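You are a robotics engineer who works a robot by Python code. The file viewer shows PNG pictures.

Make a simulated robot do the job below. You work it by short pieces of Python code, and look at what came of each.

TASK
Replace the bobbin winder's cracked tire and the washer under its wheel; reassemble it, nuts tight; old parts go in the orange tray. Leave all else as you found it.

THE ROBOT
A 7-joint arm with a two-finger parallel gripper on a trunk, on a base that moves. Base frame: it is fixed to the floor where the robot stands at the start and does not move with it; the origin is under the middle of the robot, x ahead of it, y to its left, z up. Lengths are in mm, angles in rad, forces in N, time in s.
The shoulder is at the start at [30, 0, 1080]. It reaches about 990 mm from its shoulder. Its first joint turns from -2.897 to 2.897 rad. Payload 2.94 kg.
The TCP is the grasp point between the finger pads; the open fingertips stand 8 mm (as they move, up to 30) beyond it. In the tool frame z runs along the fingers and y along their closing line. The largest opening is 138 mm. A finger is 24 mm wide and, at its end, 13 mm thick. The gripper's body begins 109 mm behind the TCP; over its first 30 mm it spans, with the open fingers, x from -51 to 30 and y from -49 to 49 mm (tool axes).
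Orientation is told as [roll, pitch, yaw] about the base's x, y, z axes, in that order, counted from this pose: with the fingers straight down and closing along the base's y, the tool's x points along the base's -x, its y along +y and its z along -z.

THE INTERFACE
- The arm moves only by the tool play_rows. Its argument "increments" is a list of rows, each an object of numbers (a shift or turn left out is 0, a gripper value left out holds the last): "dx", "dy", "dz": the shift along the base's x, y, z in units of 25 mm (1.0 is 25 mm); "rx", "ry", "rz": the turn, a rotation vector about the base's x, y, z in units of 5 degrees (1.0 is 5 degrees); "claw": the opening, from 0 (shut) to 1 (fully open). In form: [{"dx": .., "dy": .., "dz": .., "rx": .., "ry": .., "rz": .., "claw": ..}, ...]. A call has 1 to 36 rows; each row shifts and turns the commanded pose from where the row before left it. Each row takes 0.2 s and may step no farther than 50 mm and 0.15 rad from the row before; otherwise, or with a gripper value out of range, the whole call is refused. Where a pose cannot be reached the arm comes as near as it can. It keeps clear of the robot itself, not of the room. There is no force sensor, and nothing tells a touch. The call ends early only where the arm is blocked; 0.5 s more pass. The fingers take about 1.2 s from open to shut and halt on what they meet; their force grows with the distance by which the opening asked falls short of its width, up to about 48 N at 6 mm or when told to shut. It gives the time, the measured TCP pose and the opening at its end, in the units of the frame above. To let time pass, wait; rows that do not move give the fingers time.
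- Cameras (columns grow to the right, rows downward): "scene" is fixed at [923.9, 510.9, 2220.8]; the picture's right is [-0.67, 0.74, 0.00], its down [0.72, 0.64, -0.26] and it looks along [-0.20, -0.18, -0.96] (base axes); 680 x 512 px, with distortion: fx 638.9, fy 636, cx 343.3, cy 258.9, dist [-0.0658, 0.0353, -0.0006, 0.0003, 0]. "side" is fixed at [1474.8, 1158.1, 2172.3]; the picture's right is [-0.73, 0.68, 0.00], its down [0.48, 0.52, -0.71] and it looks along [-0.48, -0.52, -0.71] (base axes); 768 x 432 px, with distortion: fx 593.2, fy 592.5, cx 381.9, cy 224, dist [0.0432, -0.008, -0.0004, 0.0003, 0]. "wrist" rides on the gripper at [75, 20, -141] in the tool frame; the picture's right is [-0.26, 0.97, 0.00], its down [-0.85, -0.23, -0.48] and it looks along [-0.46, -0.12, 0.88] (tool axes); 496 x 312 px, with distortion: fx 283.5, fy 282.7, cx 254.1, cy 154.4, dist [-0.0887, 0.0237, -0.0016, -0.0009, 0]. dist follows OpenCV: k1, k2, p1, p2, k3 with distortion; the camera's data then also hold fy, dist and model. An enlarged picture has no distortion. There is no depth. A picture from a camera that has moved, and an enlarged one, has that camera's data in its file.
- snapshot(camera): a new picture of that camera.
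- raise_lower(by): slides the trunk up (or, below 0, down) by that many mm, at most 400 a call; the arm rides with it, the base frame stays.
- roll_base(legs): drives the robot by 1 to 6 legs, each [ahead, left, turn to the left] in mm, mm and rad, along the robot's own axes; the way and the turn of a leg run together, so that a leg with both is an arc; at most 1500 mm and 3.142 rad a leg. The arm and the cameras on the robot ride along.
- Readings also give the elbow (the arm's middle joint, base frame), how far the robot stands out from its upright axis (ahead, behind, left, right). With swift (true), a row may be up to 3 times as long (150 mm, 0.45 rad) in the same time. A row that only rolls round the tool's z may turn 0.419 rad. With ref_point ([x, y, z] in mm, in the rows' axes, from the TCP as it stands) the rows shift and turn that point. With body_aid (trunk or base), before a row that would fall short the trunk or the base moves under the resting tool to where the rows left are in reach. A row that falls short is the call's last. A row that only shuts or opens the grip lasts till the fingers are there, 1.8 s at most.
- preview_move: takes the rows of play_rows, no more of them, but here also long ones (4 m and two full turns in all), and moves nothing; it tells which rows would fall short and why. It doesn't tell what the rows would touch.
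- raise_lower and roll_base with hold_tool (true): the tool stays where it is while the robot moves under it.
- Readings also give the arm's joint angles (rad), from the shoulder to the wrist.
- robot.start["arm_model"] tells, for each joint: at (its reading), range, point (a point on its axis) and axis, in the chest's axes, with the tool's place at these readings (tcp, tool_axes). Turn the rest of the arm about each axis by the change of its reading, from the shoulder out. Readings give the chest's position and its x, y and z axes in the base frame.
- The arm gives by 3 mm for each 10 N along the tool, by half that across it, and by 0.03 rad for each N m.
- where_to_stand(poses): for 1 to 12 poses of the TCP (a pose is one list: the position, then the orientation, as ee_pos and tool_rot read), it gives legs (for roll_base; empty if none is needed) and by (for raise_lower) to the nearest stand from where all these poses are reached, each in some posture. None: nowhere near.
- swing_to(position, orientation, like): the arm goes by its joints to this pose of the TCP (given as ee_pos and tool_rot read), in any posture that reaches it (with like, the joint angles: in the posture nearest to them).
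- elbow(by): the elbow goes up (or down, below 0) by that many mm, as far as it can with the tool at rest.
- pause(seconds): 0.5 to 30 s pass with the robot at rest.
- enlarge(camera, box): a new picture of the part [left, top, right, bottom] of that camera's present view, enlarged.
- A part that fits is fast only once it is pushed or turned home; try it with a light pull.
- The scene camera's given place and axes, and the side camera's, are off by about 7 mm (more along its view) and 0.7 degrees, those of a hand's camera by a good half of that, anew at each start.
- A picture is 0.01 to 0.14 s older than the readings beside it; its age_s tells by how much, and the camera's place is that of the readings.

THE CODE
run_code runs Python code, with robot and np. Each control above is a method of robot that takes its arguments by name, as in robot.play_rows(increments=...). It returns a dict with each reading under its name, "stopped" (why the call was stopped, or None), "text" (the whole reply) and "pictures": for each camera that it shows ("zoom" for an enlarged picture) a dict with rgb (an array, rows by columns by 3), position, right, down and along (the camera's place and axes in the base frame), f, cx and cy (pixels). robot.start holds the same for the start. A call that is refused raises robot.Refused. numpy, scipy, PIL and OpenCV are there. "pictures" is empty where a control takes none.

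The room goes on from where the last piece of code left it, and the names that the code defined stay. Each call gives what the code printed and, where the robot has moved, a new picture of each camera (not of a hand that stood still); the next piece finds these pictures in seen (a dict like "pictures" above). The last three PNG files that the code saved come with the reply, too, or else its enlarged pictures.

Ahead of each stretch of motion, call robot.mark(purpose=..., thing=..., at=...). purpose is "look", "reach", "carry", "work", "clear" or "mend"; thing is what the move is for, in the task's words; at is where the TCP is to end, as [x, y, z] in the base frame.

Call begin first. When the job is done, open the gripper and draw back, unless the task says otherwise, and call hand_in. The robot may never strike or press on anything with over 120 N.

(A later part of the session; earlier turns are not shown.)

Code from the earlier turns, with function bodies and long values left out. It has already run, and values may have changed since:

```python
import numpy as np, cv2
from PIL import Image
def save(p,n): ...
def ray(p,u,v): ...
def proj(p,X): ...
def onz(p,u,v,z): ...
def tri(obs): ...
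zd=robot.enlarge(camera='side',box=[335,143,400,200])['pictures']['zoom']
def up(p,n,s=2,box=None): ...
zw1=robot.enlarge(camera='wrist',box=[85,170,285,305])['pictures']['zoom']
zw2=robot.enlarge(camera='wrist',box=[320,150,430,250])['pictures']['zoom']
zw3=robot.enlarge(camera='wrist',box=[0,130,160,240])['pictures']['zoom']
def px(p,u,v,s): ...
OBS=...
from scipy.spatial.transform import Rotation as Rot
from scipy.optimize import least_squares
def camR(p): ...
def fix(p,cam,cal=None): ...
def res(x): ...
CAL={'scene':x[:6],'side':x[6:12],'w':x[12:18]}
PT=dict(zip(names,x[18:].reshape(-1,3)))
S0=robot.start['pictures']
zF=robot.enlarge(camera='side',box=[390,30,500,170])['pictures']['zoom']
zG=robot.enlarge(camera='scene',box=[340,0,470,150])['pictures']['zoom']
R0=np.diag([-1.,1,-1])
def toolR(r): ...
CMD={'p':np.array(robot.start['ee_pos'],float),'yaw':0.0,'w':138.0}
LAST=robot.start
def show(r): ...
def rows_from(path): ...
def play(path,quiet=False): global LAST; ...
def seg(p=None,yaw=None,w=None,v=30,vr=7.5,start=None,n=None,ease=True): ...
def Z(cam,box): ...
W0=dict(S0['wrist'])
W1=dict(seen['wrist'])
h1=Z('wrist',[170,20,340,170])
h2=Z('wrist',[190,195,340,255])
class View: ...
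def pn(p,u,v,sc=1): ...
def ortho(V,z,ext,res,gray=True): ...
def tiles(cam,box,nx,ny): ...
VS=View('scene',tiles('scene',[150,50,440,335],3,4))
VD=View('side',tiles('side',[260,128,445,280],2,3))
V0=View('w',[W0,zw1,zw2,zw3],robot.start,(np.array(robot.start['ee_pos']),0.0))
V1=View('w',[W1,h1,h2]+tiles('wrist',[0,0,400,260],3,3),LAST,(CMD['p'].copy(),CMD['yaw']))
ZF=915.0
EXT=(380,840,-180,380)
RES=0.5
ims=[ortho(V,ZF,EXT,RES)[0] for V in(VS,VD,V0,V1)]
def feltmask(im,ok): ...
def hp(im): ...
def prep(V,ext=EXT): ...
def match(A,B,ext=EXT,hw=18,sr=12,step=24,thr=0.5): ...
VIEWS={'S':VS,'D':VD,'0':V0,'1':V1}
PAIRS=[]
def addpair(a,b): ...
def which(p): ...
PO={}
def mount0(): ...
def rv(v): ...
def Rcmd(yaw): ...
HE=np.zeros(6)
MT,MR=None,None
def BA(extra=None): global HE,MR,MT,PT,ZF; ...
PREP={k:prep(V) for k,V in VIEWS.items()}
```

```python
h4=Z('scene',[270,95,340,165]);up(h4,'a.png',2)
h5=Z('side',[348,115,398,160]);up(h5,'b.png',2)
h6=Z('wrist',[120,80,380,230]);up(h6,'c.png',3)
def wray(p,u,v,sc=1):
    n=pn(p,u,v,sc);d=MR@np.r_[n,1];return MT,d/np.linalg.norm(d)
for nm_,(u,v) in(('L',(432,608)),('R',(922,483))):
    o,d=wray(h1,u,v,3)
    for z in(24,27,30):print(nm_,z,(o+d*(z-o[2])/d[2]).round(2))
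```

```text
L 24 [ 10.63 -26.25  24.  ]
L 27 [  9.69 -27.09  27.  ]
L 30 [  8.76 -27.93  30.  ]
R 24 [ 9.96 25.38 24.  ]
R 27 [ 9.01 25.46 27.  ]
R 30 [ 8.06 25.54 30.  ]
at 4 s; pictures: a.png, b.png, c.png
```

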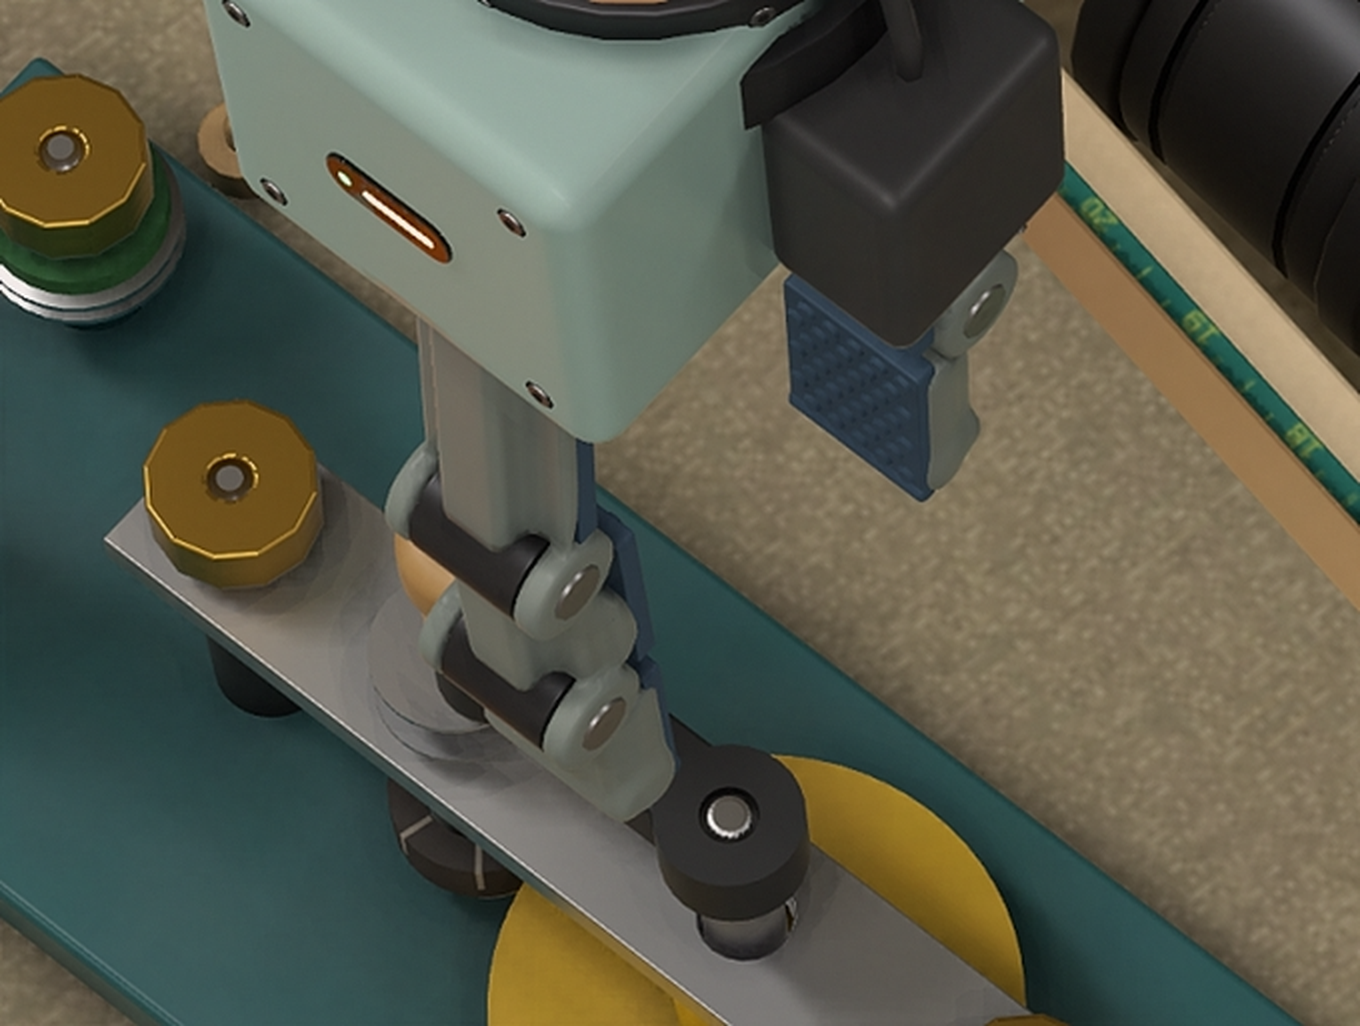

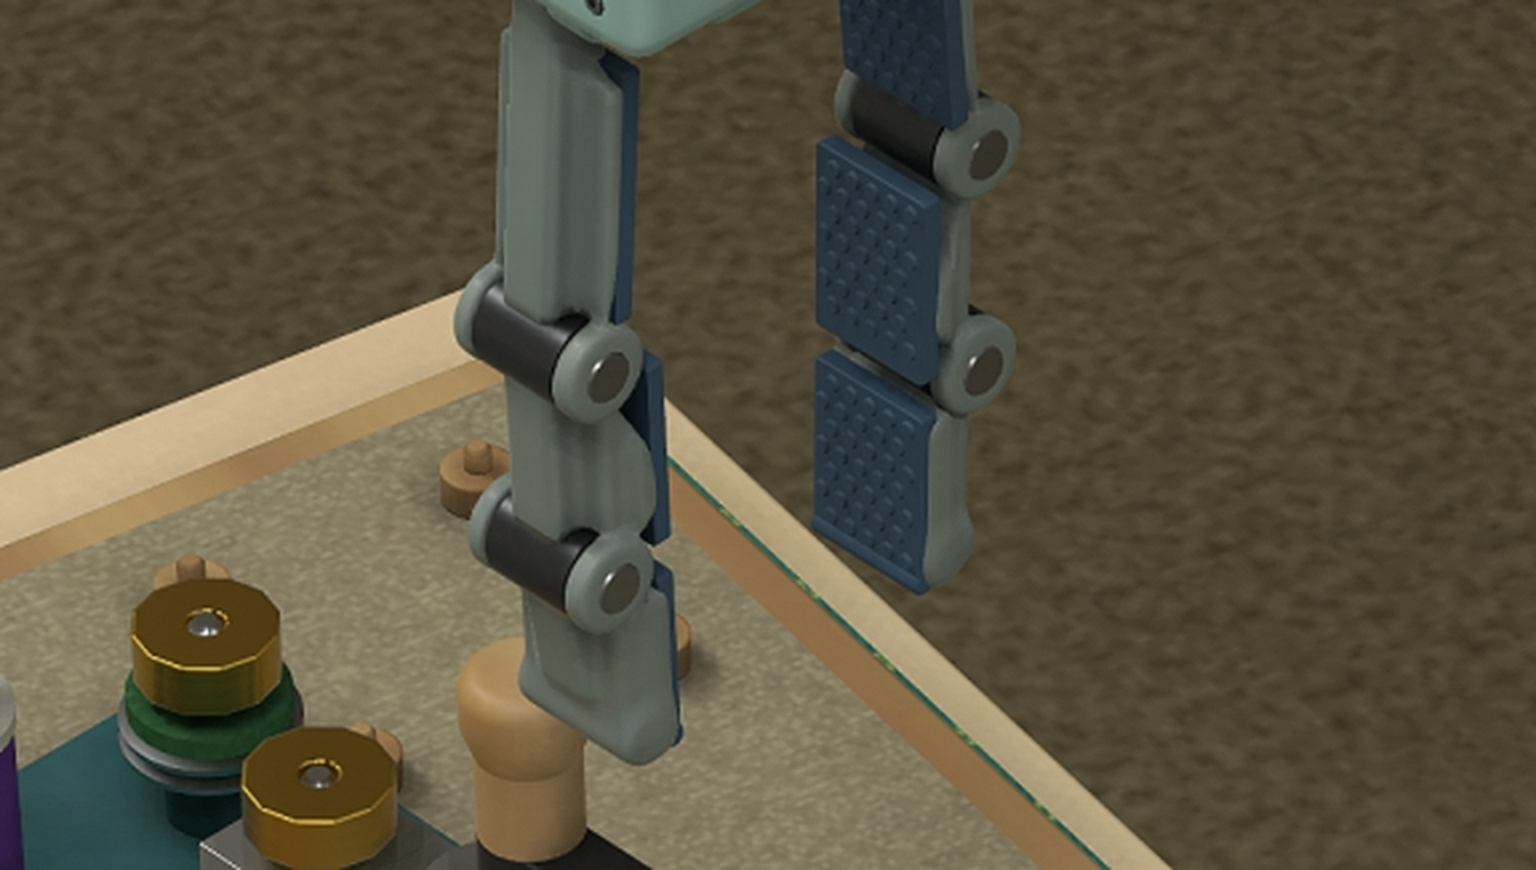

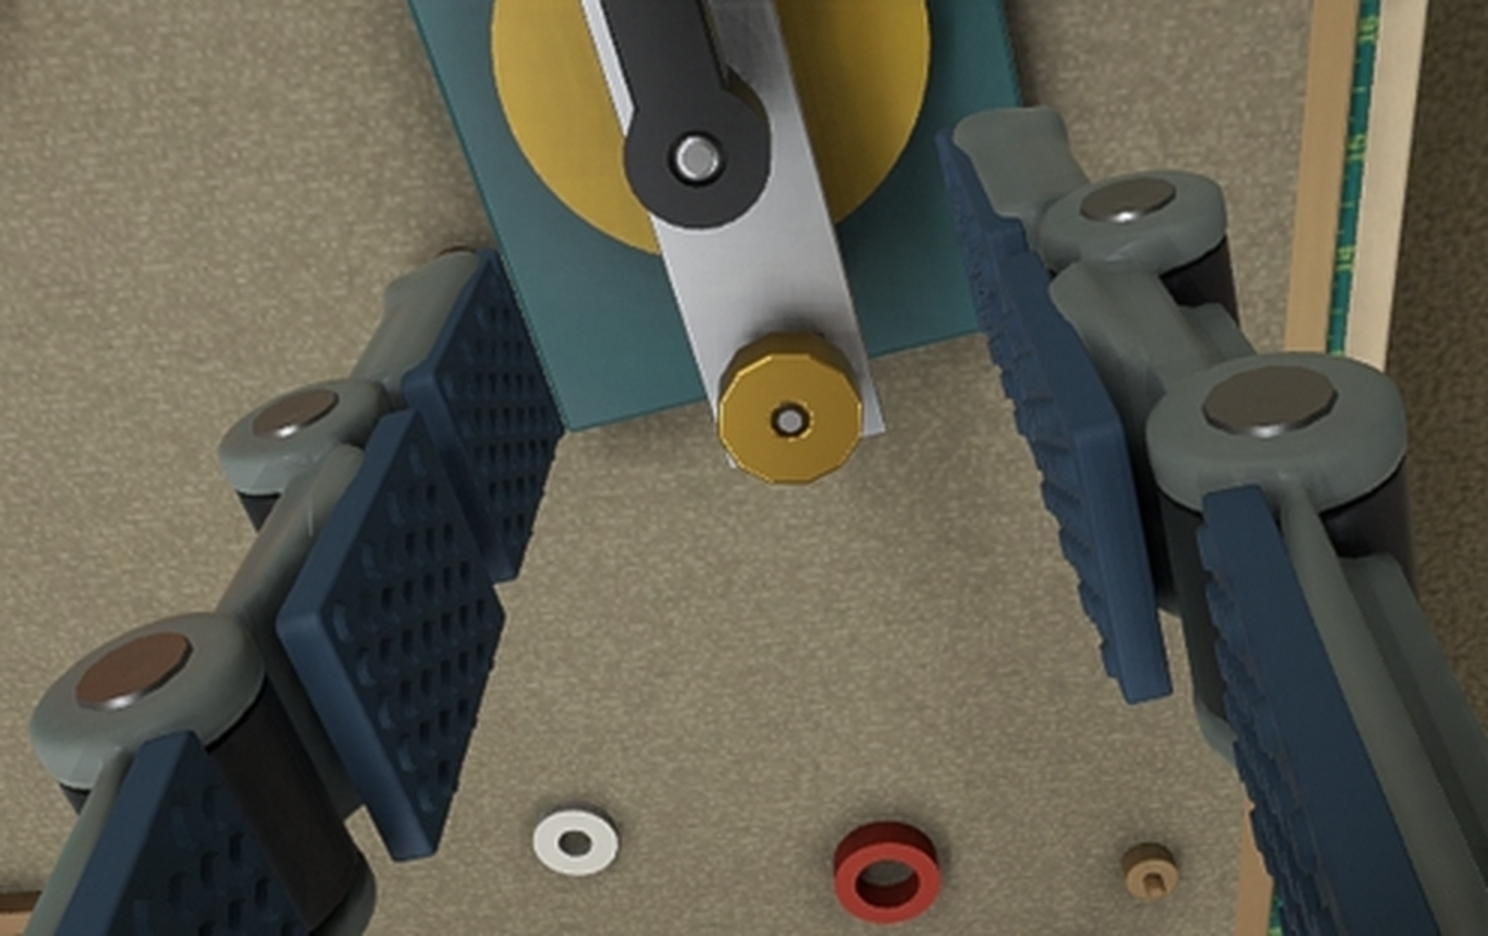

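```python
PO['pinD-']=[('S',pn(h4,605,723,2),.15),('D',pn(h5,620,590,2),.15)]
PO['pinP-']=[('S',pn(h4,577,591,2),.15),('D',pn(h5,609,377,2),.15)]
PO['pinD+']=[('S',pn(h4,987,308,2),.15),('D',pn(h5,982,373,2),.15)]
PO['pinP+']=[('D',pn(h5,988,162,2),.15)]
PO['tip-x']=[('S',pn(h4,921,499,2),.3),('D',pn(h5,921,592,2),.3)]
PO['tip+x']=[('S',pn(h4,790,401,2),.3),('D',pn(h5,812,527,2),.3),('1',pn(h1,922,483,3),.3)]
PO['wD-']=[('1',pn(h6,295,412,3),.1)];PO['wD+']=[('1',pn(h6,1128,199,3),.1)]
PO['wP-']=[('1',pn(h6,134,669,3),.1)];PO['wP+']=[('1',pn(h6,1270,398,3),.1)]
Rt1=V1.R@MR.T;t1=V1.C-Rt1@MT
for k,v in {'pinD-':(-14,-34,0),'pinP-':(-14,-34,-35),'pinD+':(-14,34,0),'pinP+':(-14,34,-35),'tip-x':(-12,25,27),'tip+x':(12,25,27),'wD-':(14,-34,0),'wD+':(14,34,0),'wP-':(14,-34,-35),'wP+':(14,34,-35)}.items():PT[k]=t1+Rt1@np.array(v,float)
def extra(ps,D,mt,mr):
    C,R=ps['1'];Rt=R@mr.T;t=C-Rt@mt;T={k:Rt.T@(D[k]-t) for k in D}
    r=[]
    for a in'DP':
        r+=[T['pin%s-'%a]*[1,-1,1]-T['pin%s+'%a],T['pin%s-'%a]*[-1,1,1]-T['w%s-'%a],T['pin%s+'%a]*[-1,1,1]-T['w%s+'%a]]
    r+=[T['tip-x']*[-1,1,1]-T['tip+x'],[T['pinD-'][0]-T['pinP-'][0]]]
    return np.concatenate(r)/.1
BA(extra)
Rt1=V1.R@MR.T;t1=V1.C-Rt1@MT
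for k in PT:
    print(k,(Rt1.T@(PT[k]-t1)).round(2) if k[:3] in('pin','tip') or k[:2] in('wD','wP') else PT[k].round(2))
```

```text
0 tool [ 387.52  192.33 1081.01] read [ 387.1  192.6 1080.7] tilt mrad [-0.2 -0.3 -1.1]
1 tool [ 542.5    87.5  1095.09] read [ 542.5   87.3 1095.5] tilt mrad [-0.9 -1.  -0.1]
cost 347.1 ZF 916.26 mount [  64.33   20.25 -143.05] HE [-9.91  1.08  0.49] [-0.19  0.1   0.05] sd [0.17 0.13 2.41] [0.04 0.04 0.06]
S-D 616 0.063; S-0 374 0.063; S-1 290 0.032; D-0 369 0.087; D-1 276 0.049; 0-1 189 0.058; 
nutA [548.45 143.72 992.6 ]
nutB [554.04  -7.84 992.55]
shaft [ 550.52   89.11 1011.44]
br1 [562.66 157.96 978.49]
br2 [533.48 156.93 978.5 ]
br3 [569.18 -20.66 978.48]
tire [560.02 315.24 925.19]
washer [637.48 287.26 920.11]
peg1 [ 421.3  -124.45  926.81]
peg2 [430.64 -67.04 927.41]
peg3 [ 480.51 -133.12  927.47]
peg5 [616.93 130.59 926.3 ]
basec1 [600.63 165.77 930.38]
basec2 [494.31 162.07 930.79]
basec3 [ 609.87 -102.81  928.59]
tens [524.9  -73.3  970.53]
knob [ 552.07   44.07 1041.16]
cap [587.   -70.95 998.6 ]
pinD- [-12.95 -38.78 -11.7 ]
pinP- [-12.92 -39.74 -51.54]
pinD+ [-12.91  38.8  -11.68]
pinP+ [-12.97  39.71 -51.36]
tip-x [-11.76  25.3   24.13]
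tip+x [11.74 25.26 24.13]
wD- [ 12.99 -38.82 -11.7 ]
wD+ [ 12.93  38.82 -11.68]
wP- [ 12.92 -39.83 -51.6 ]
wP+ [ 12.9   39.8  -51.42]
at 4 s; pictures: none, as the robot has not moved
```

```python
for u,v in((783,103),(878,278),(733,470),(604,275)):
    o,d=wray(zw3,u,v,2);print((o+d*(-69.6-o[1])/d[1]).round(2))
def F(p):
    """picture with corrected pose"""
    if p['cam']=='scene':return VS.pic(p)
    if p['cam']=='side':return VD.pic(p)
    return p['V'].pic(p)
for V in(V0,V1):
    for p in V.pics:p['V']=V
h6['V']=V1
def T3(*obs):
    X,e=tri([px(F(p),u,v,s) for p,u,v,s in obs]);return X.round(2),np.round(e,2)
def OZ(p,u,v,s,z):return onz(*px(F(p),u,v,s),z).round(2)
print('open pins',T3((zF,562,486,2),(zG,416,486,2)),T3((zF,562,555,2),(zG,414,561,2)),T3((zF,818,637,2),(zG,873,845,2)),T3((zF,810,709,2),(zG,853,908,2)),T3((zF,578,627,2),(zG,443,650,2)))
def circ(c,r,z,n=72):
    a=np.linspace(0,2*np.pi,n+1);return np.c_[c[0]+r*np.cos(a),c[1]+r*np.sin(a),np.full(n+1,z)]
def draw(p,name,curves,s=2,box=None,col=None):
    q=F(p);im=np.array(Image.fromarray(p['rgb']).resize((p['rgb'].shape[1]*s,p['rgb'].shape[0]*s),Image.LANCZOS))
    cols=[(255,0,0),(0,255,0),(0,255,255),(255,0,255),(255,255,0),(80,120,255)]
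    for i,c in enumerate(curves):
        uv=(proj(q,c)+.5)*s-.5
        cv2.polylines(im,[np.round(uv*16).astype(np.int32)],False,cols[i%6],1,cv2.LINE_AA,4)
    if box: im=im[box[1]:box[3],box[0]:box[2]]
    Image.fromarray(im).save(name)
A=PT['nutA'][:2].copy();B=PT['nutB'][:2].copy();SH=PT['shaft'][:2].copy()
ax=(B-A)/np.linalg.norm(B-A);print(np.linalg.norm(B-A),np.degrees(np.arctan2(-ax[1],-ax[0])),(SH-A)@ax,np.cross(ax,SH-A))
print('spindle',OZ(h1,548,73,3,991))
SP=OZ(h1,548,73,3,991)[:2]
cur=[circ(A,13,993),circ(A,13,980),circ(SH,11,1011.5),circ(SH,11,999.5),circ(SH,41,947),circ(SH,41,937),circ(SP,12,992),circ(SP,12,982),circ(SP,15,948),circ(SP,15,938),circ(A,9,930.5),circ(B,9,930.5)]
draw(zd,'a.png',cur);draw(zw1,'b.png',cur,3)
```

```text
[ 11.65 -69.6    3.51]
[-12.12 -69.6    3.46]
[ -9.05 -69.6  -33.44]
[ 13.92 -69.6  -33.74]
open pins (array([ 400.04,  109.28, 1155.83]), array([0.18, 0.18])) (array([ 398.83,  109.56, 1115.27]), array([0.45, 0.45])) (array([ 400.1 ,  276.07, 1157.04]), array([0.71, 0.71])) (array([ 398.17,  274.36, 1113.89]), array([0.43, 0.43])) (array([ 398.02,  121.84, 1078.28]), array([0.4, 0.4]))
151.6586885360715 92.11272080420868 54.653321310781955 0.061024043769632996
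spindle [552.58  34.69 991.  ]
at 4 s; pictures: a.png, b.png
```

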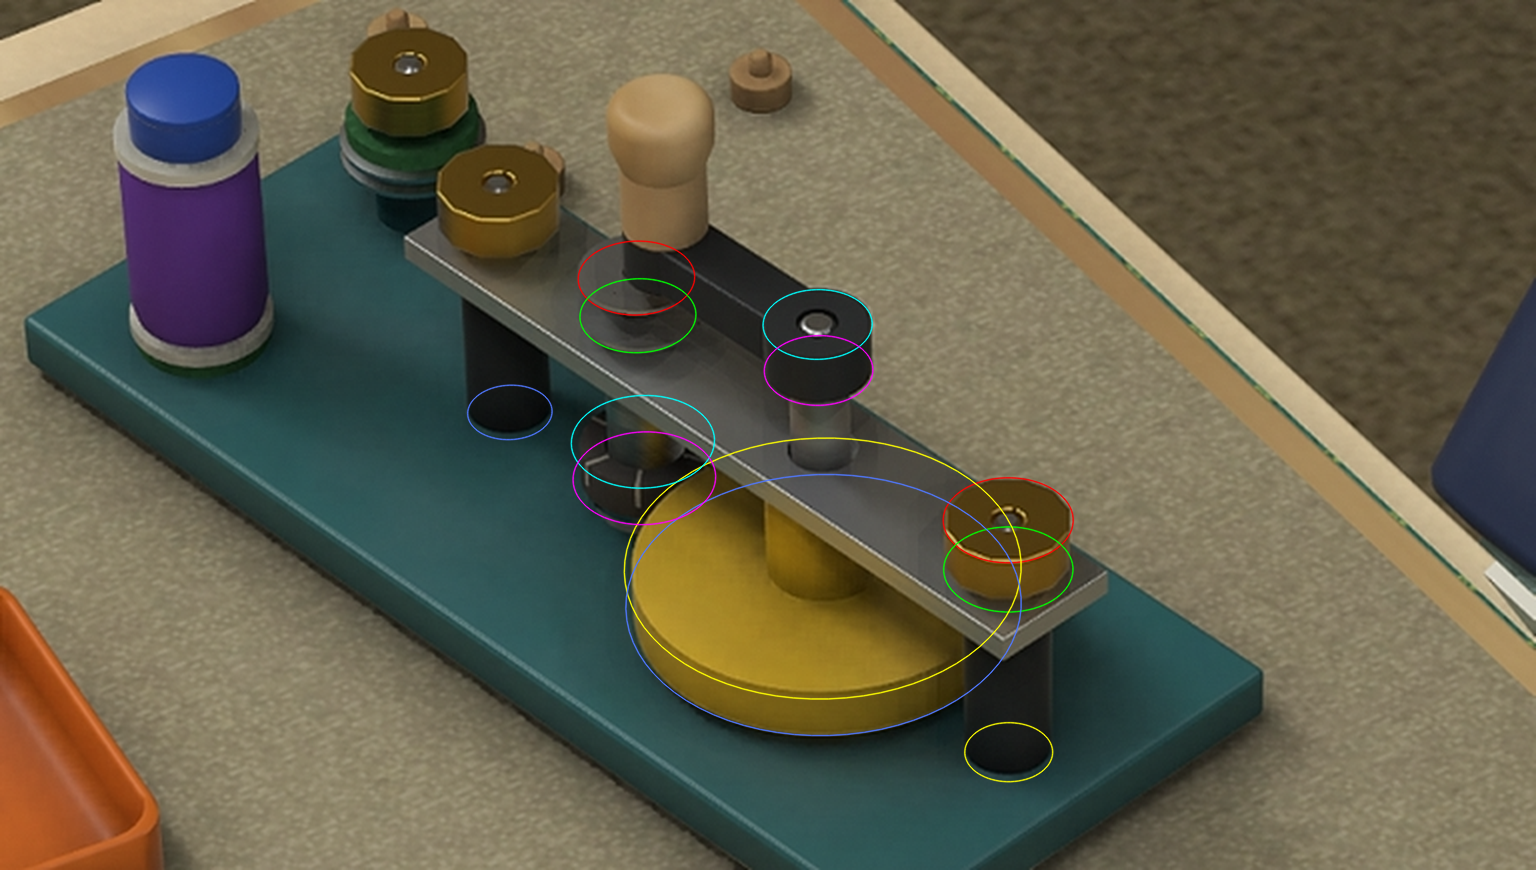

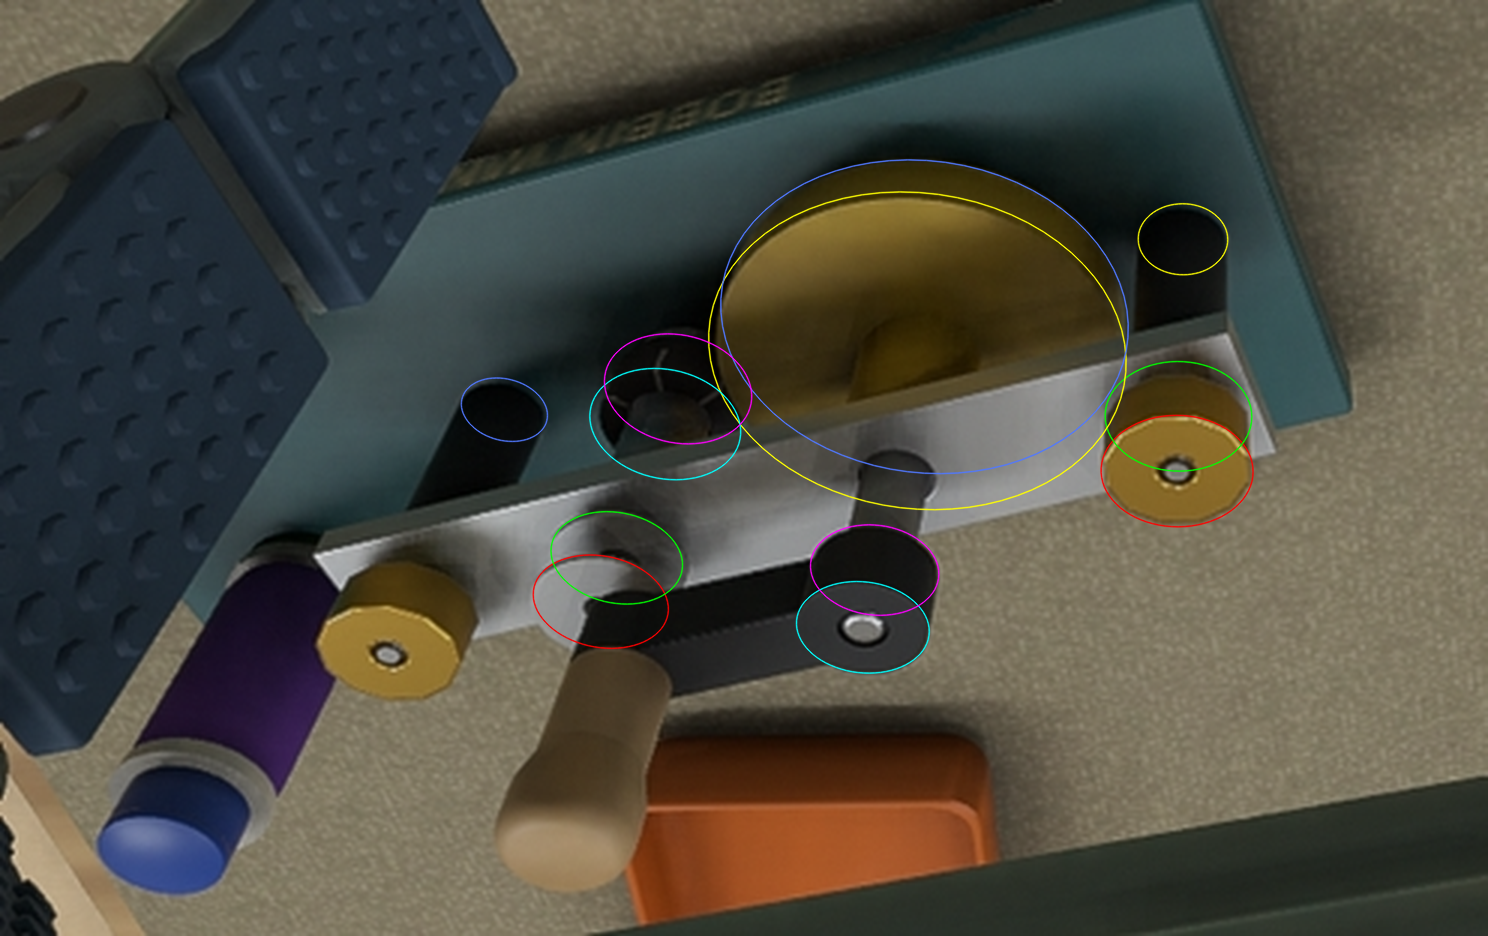

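```python
YW=92.1;TIP=25.0
robot.mark(purpose='reach',thing='crank',at=[550.5,89.2,1026.5])
p1=seg([550.5,89.2,1050],YW,40,v=20);p2=seg([550.5,89.2,1026.5],YW,36,v=12,start=p1[-1])
play(p1+p2)
def grip(w):return play([(CMD['p'].copy(),CMD['yaw'],w)])
grip(0)
def at(cam,X,half):
    V={'scene':VS,'side':VD}[cam];uv=proj(V.pic(S0[cam]),X)[0]
    W,H={'scene':(680,512),'side':(768,432)}[cam]
    d=np.linalg.norm(np.array(X)-V.C);hv=half*S0[cam]['f']/d;hu=hv*W/H
    return Z(cam,[uv[0]-hu,uv[1]-hv,uv[0]+hu,uv[1]+hv])
g1=at('side',[550,75,1010],55);up(g1,'a.png',2)
g2=Z('wrist',[190,85,320,185]);up(g2,'b.png',3)
```

```text
t 5.4 pos [550.0, 87.6, 1026.7] rot [0.004, 0.002, 1.611] w 35.7 q [-0.215, 0.456, -0.063, 1.468, 0.028, 1.223, -1.463] chest [0.2, 0.6, 1080.2] stop None | cmd [ 550.5   89.2 1026.5] 92.1 36.0
t 6.2 pos [549.9, 87.5, 1026.7] rot [0.006, 0.002, 1.611] w 22.0 q [-0.215, 0.456, -0.063, 1.468, 0.028, 1.223, -1.463] chest [0.2, 0.6, 1080.2] stop None | cmd [ 550.5   89.2 1026.5] 92.1 0
at 6 s; pictures: scene, wrist, side, a.png, b.png
```

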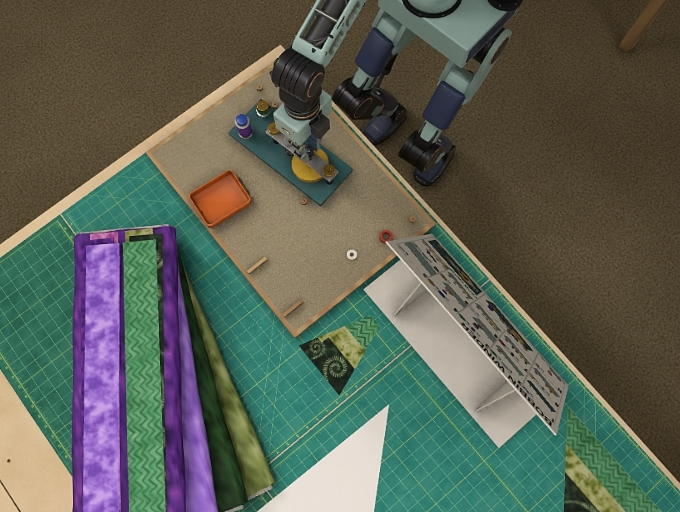

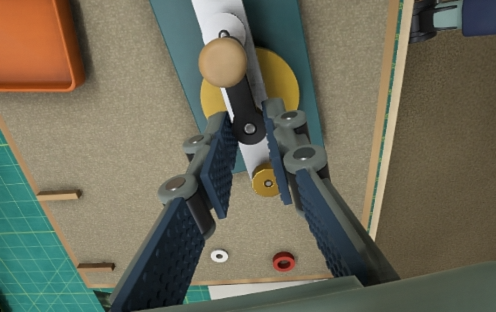

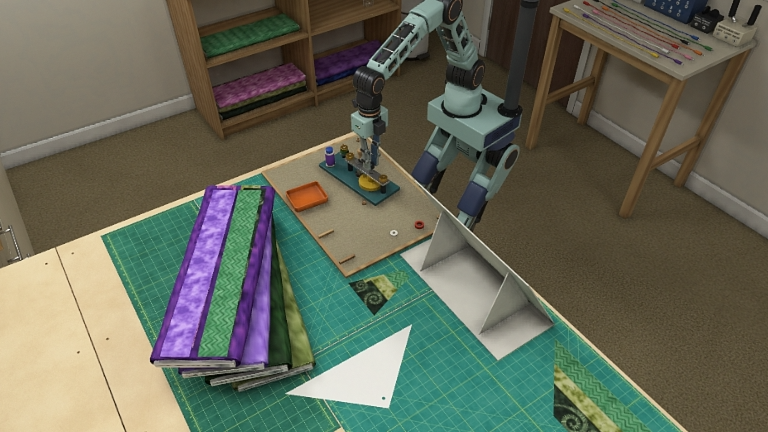

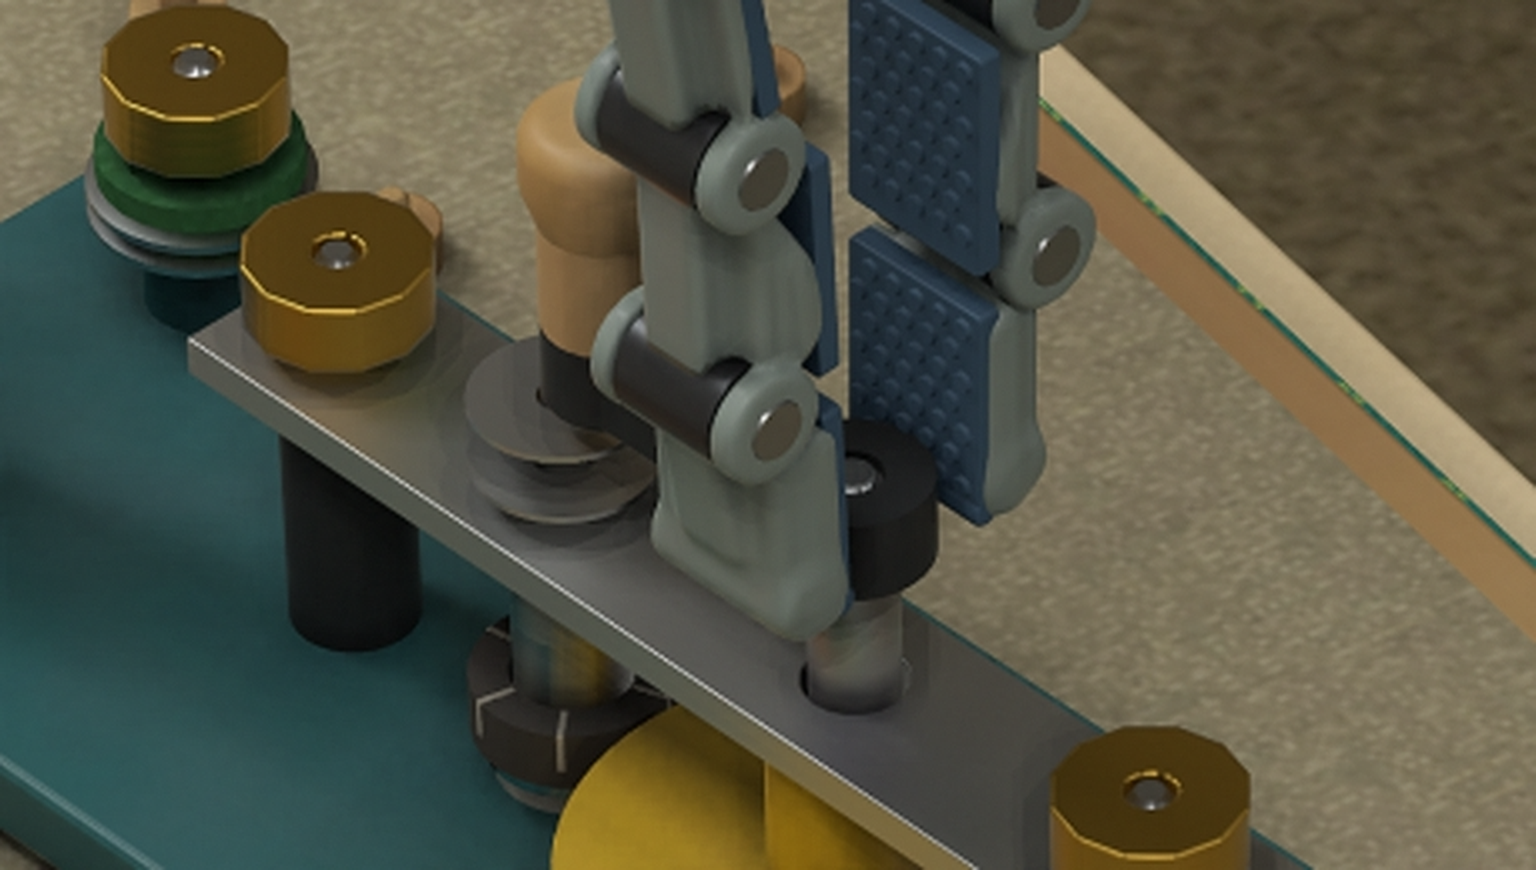

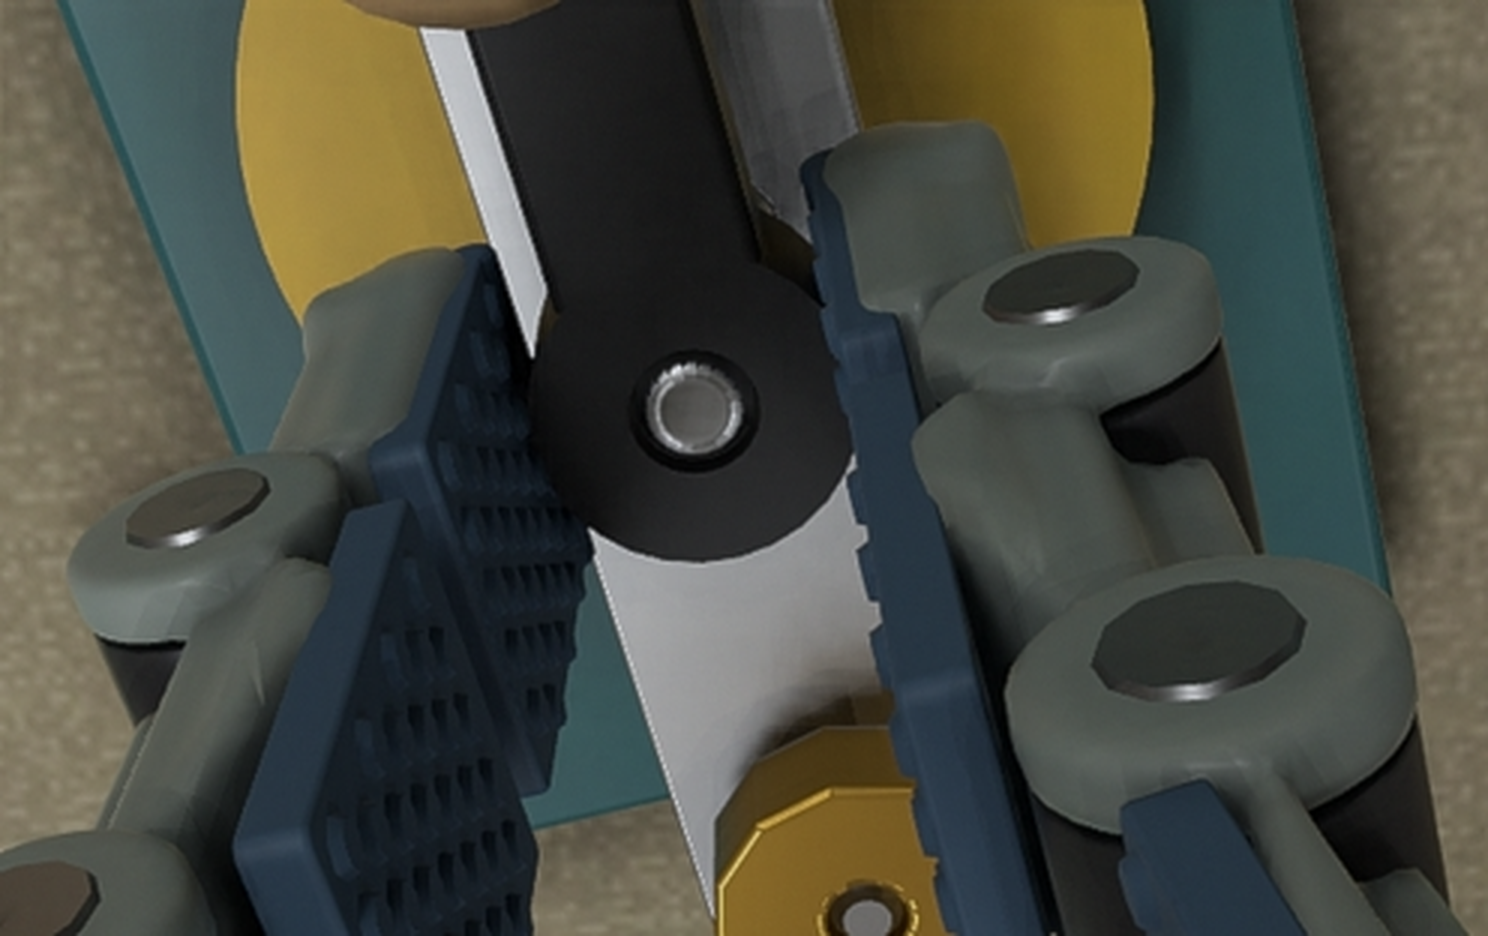

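```python
def buildmap():
    global MAP
    a,ma=prep(VS);b,mb=prep(VD)
    MAP=(np.where(ma&mb,(a+b)/2,np.where(ma,a,b)).astype(np.float32),ma|mb)
buildmap()
def locate(verbose=True,tl=None):
    r=LAST
    pics=tiles('wrist',[0,0,496,270],3,3) if tl is None else tl
    V=View('w',pics,r,(CMD['p'].copy(),CMD['yaw']))
    for p in pics:p['V']=V
    Rt=V.Rt.copy();t=V.ee.copy()
    for it in range(2):
        V.C=t+Rt@MT;V.R=Rt@MR
        m=match(MAP,prep(V),hw=14,sr=10 if it==0 else 4,step=16,thr=.6)
        if len(m)<8: print('few matches',len(m));break
        z=np.full((len(m),1),ZF);P=np.hstack([m[:,:2],z]);n=V.nrm(np.hstack([m[:,2:4],z]))
        def f(x):
            R_=rv(x[3:])@Rt;t_=t+x[:3];C=t_+R_@MT;d=np.c_[n,np.ones(len(n))]@(R_@MR).T
            e=(C[:2]+d[:,:2]*((ZF-C[2])/d[:,2])[:,None]-P[:,:2]).ravel()/.1
            return np.r_[np.sign(e)*np.sqrt(np.log1p(e*e)),(t_-V.ee)/1.,Rot.from_matrix(R_@V.Rt.T).as_rotvec()/.003]
        s=least_squares(f,np.zeros(6),x_scale=[1,1,1,.003,.003,.003]);t=t+s.x[:3];Rt=rv(s.x[3:])@Rt
    V.C=t+Rt@MT;V.R=Rt@MR;V.t=t;V.Rtool=Rt
    V.tip=t+Rt@[0,0,TIP]
    e=Rot.from_matrix(Rt@R0).as_euler('xyz')
    if verbose:print('located n',len(m),'res',np.median(np.abs(s.fun[:-6])).round(2) if len(m)>=8 else None,'tcp',t.round(2),'read',V.ee,'cmd',CMD['p'].round(2),'tilt',(e[:2]*1e3).round(1),'yaw',np.degrees(e[2]).round(2),'tip',V.tip.round(2))
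    global CUR;CUR=V
    return V
import time;t0=time.time();V2=locate();print(time.time()-t0)
g2['V']=V2
def tool(X,V=None):
    V=V or CUR;return (V.Rtool.T@(np.array(X)-V.t)).round(2)
print('shaft',T3((g2,695,410,3),(g1,857,475,2)))
print('tip',T3((g2,803,166,3),(g1,852,440,2)))
print('tip-x', OZ(g1,982,524,2,1002))
pc=[V2.t+V2.Rtool@np.array(v) for v in([-12,11.5,24.5],[12,11.5,24.5],[12,11.5,-10],[-12,11.5,-10],[-12,11.5,24.5])]
pd=[V2.t+V2.Rtool@np.array(v) for v in([-12,-11.5,24.5],[12,-11.5,24.5],[12,-11.5,-10],[-12,-11.5,-10],[-12,-11.5,24.5])]
draw(g1,'a.png',[np.array(pc),np.array(pd),circ(SH,10.8,1011.5),circ(SH,10.8,1000.3)]);draw(g2,'b.png',[np.array(pc),np.array(pd),circ(SH,10.8,1011.5)],3)
```

```text
located n 715 res 0.26 tcp [ 549.86   88.9  1027.63] read [ 549.9   87.5 1026.7] cmd [ 550.5   89.2 1026.5] tilt [3.7 1.5] yaw 92.26 tip [ 549.77   88.86 1002.63]
12.285919666290283
shaft (array([ 549.39,   89.42, 1011.28]), array([0.31, 0.31]))
tip (array([ 539.29,   77.09, 1003.97]), array([0.2, 0.2]))
tip-x [ 536.5    99.03 1002.  ]
at 6 s; pictures: a.png, b.png
```

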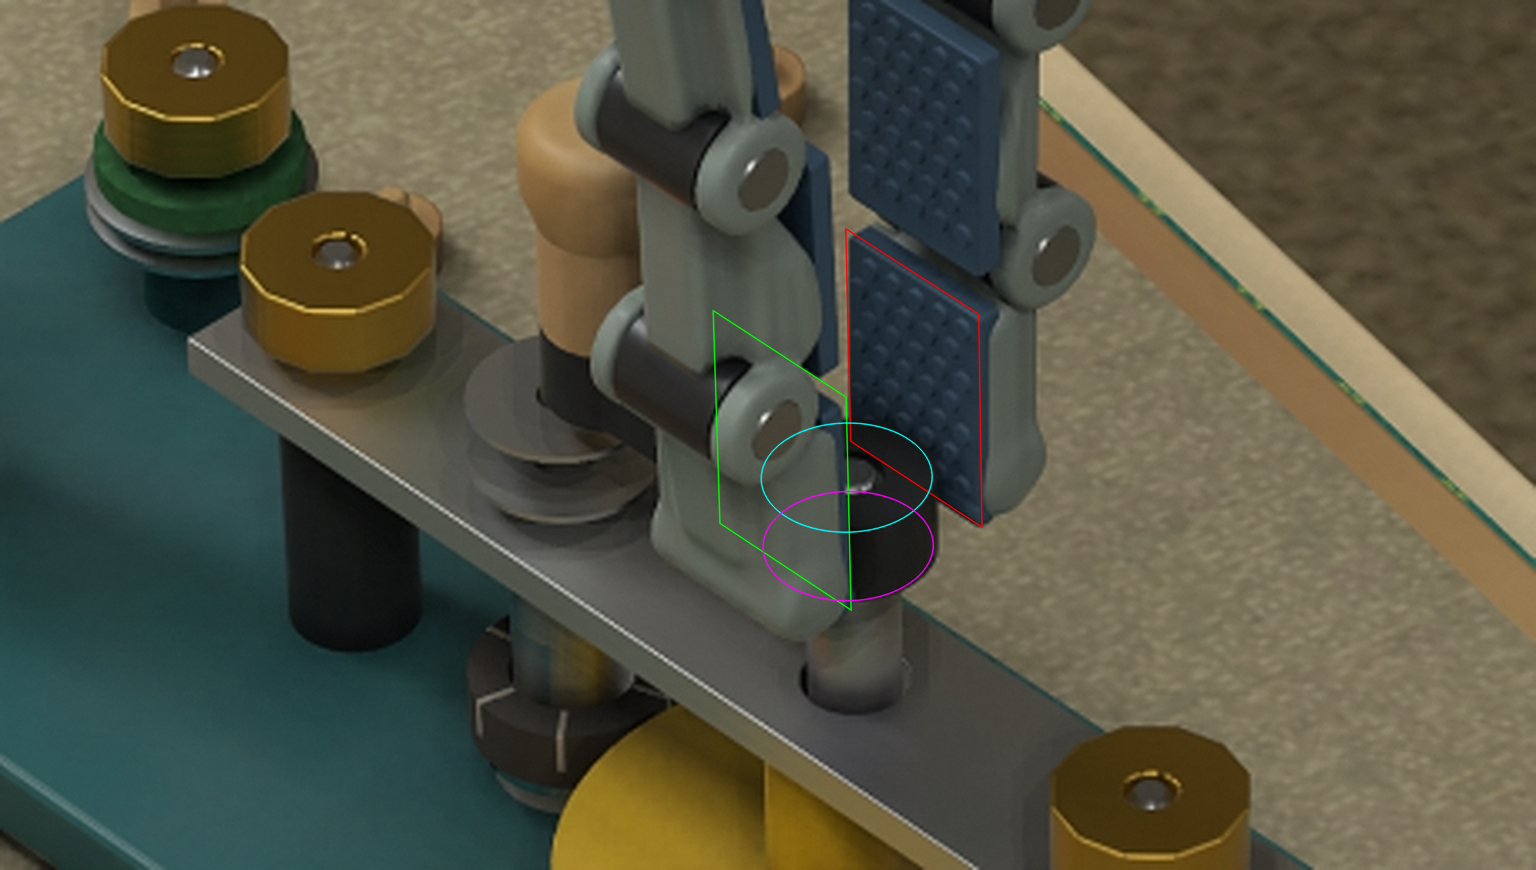

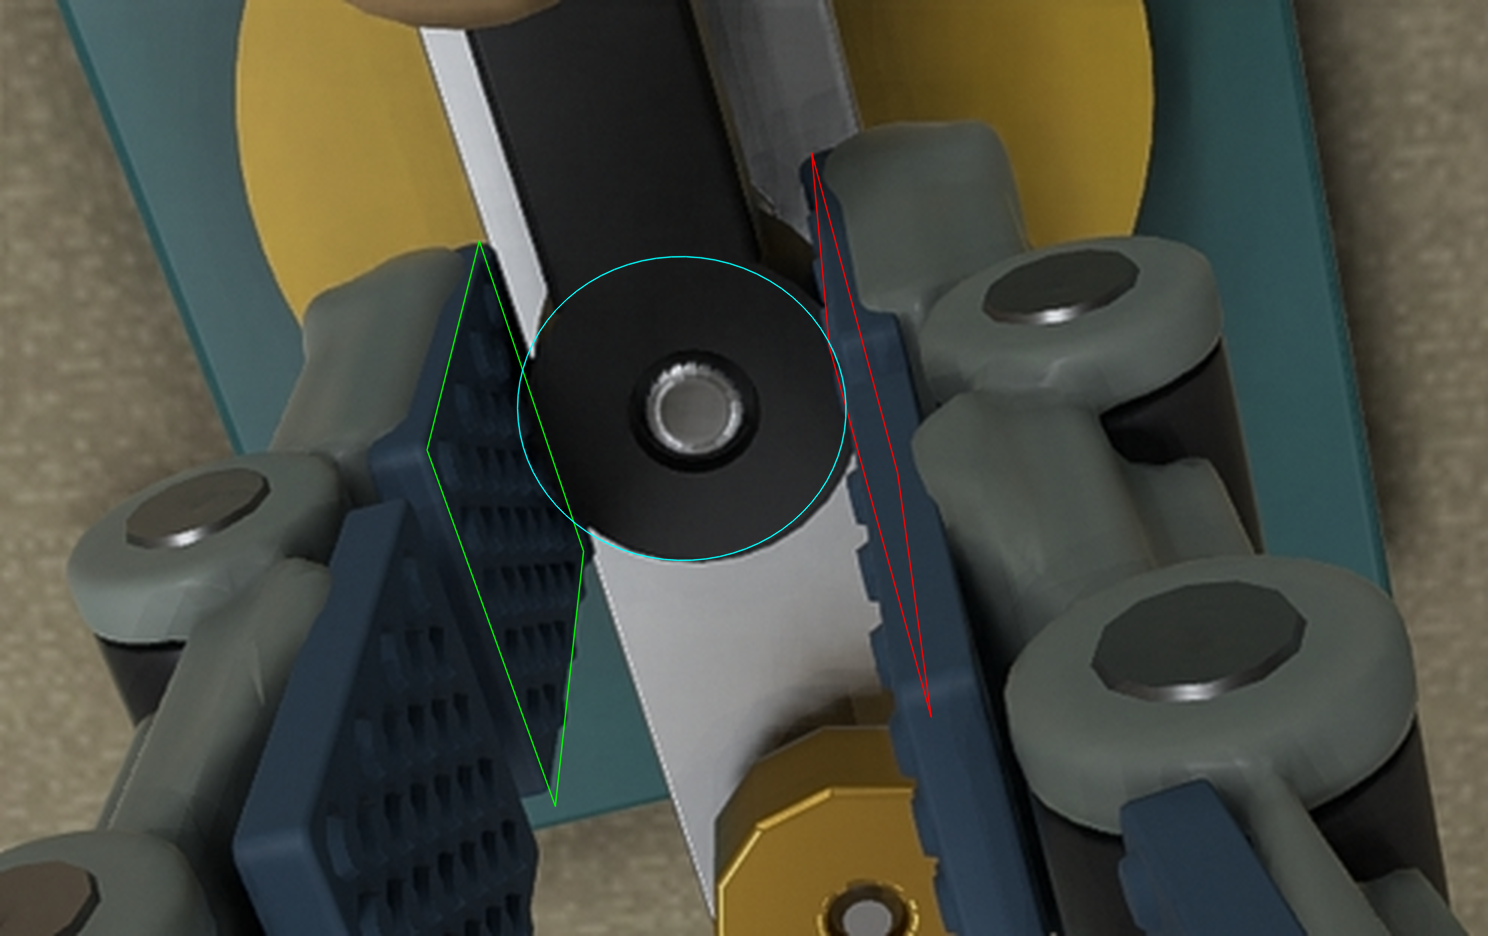

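```python
robot.mark(purpose='work',thing='crank',at=[550.5,89.2,1052])
P=CMD['p'].copy()
play([(P+[0,0,dz],YW,0) for dz in(2,5,8,12,17,22,25.5)])
g3=at('side',[550,75,1010],55);up(g3,'a.png',2)
g4=Z('wrist',[170,10,330,185]);up(g4,'b.png',2)
```

```text
t 7.9 pos [551.0, 89.6, 1052.6] rot [0.004, 0.002, 1.611] w 22.0 q [-0.213, 0.44, -0.061, 1.419, 0.026, 1.288, -1.461] chest [0.2, 0.6, 1080.2] stop None | cmd [ 550.5   89.2 1052. ] 92.1 0
at 8 s; pictures: scene, wrist, side, a.png, b.png
```

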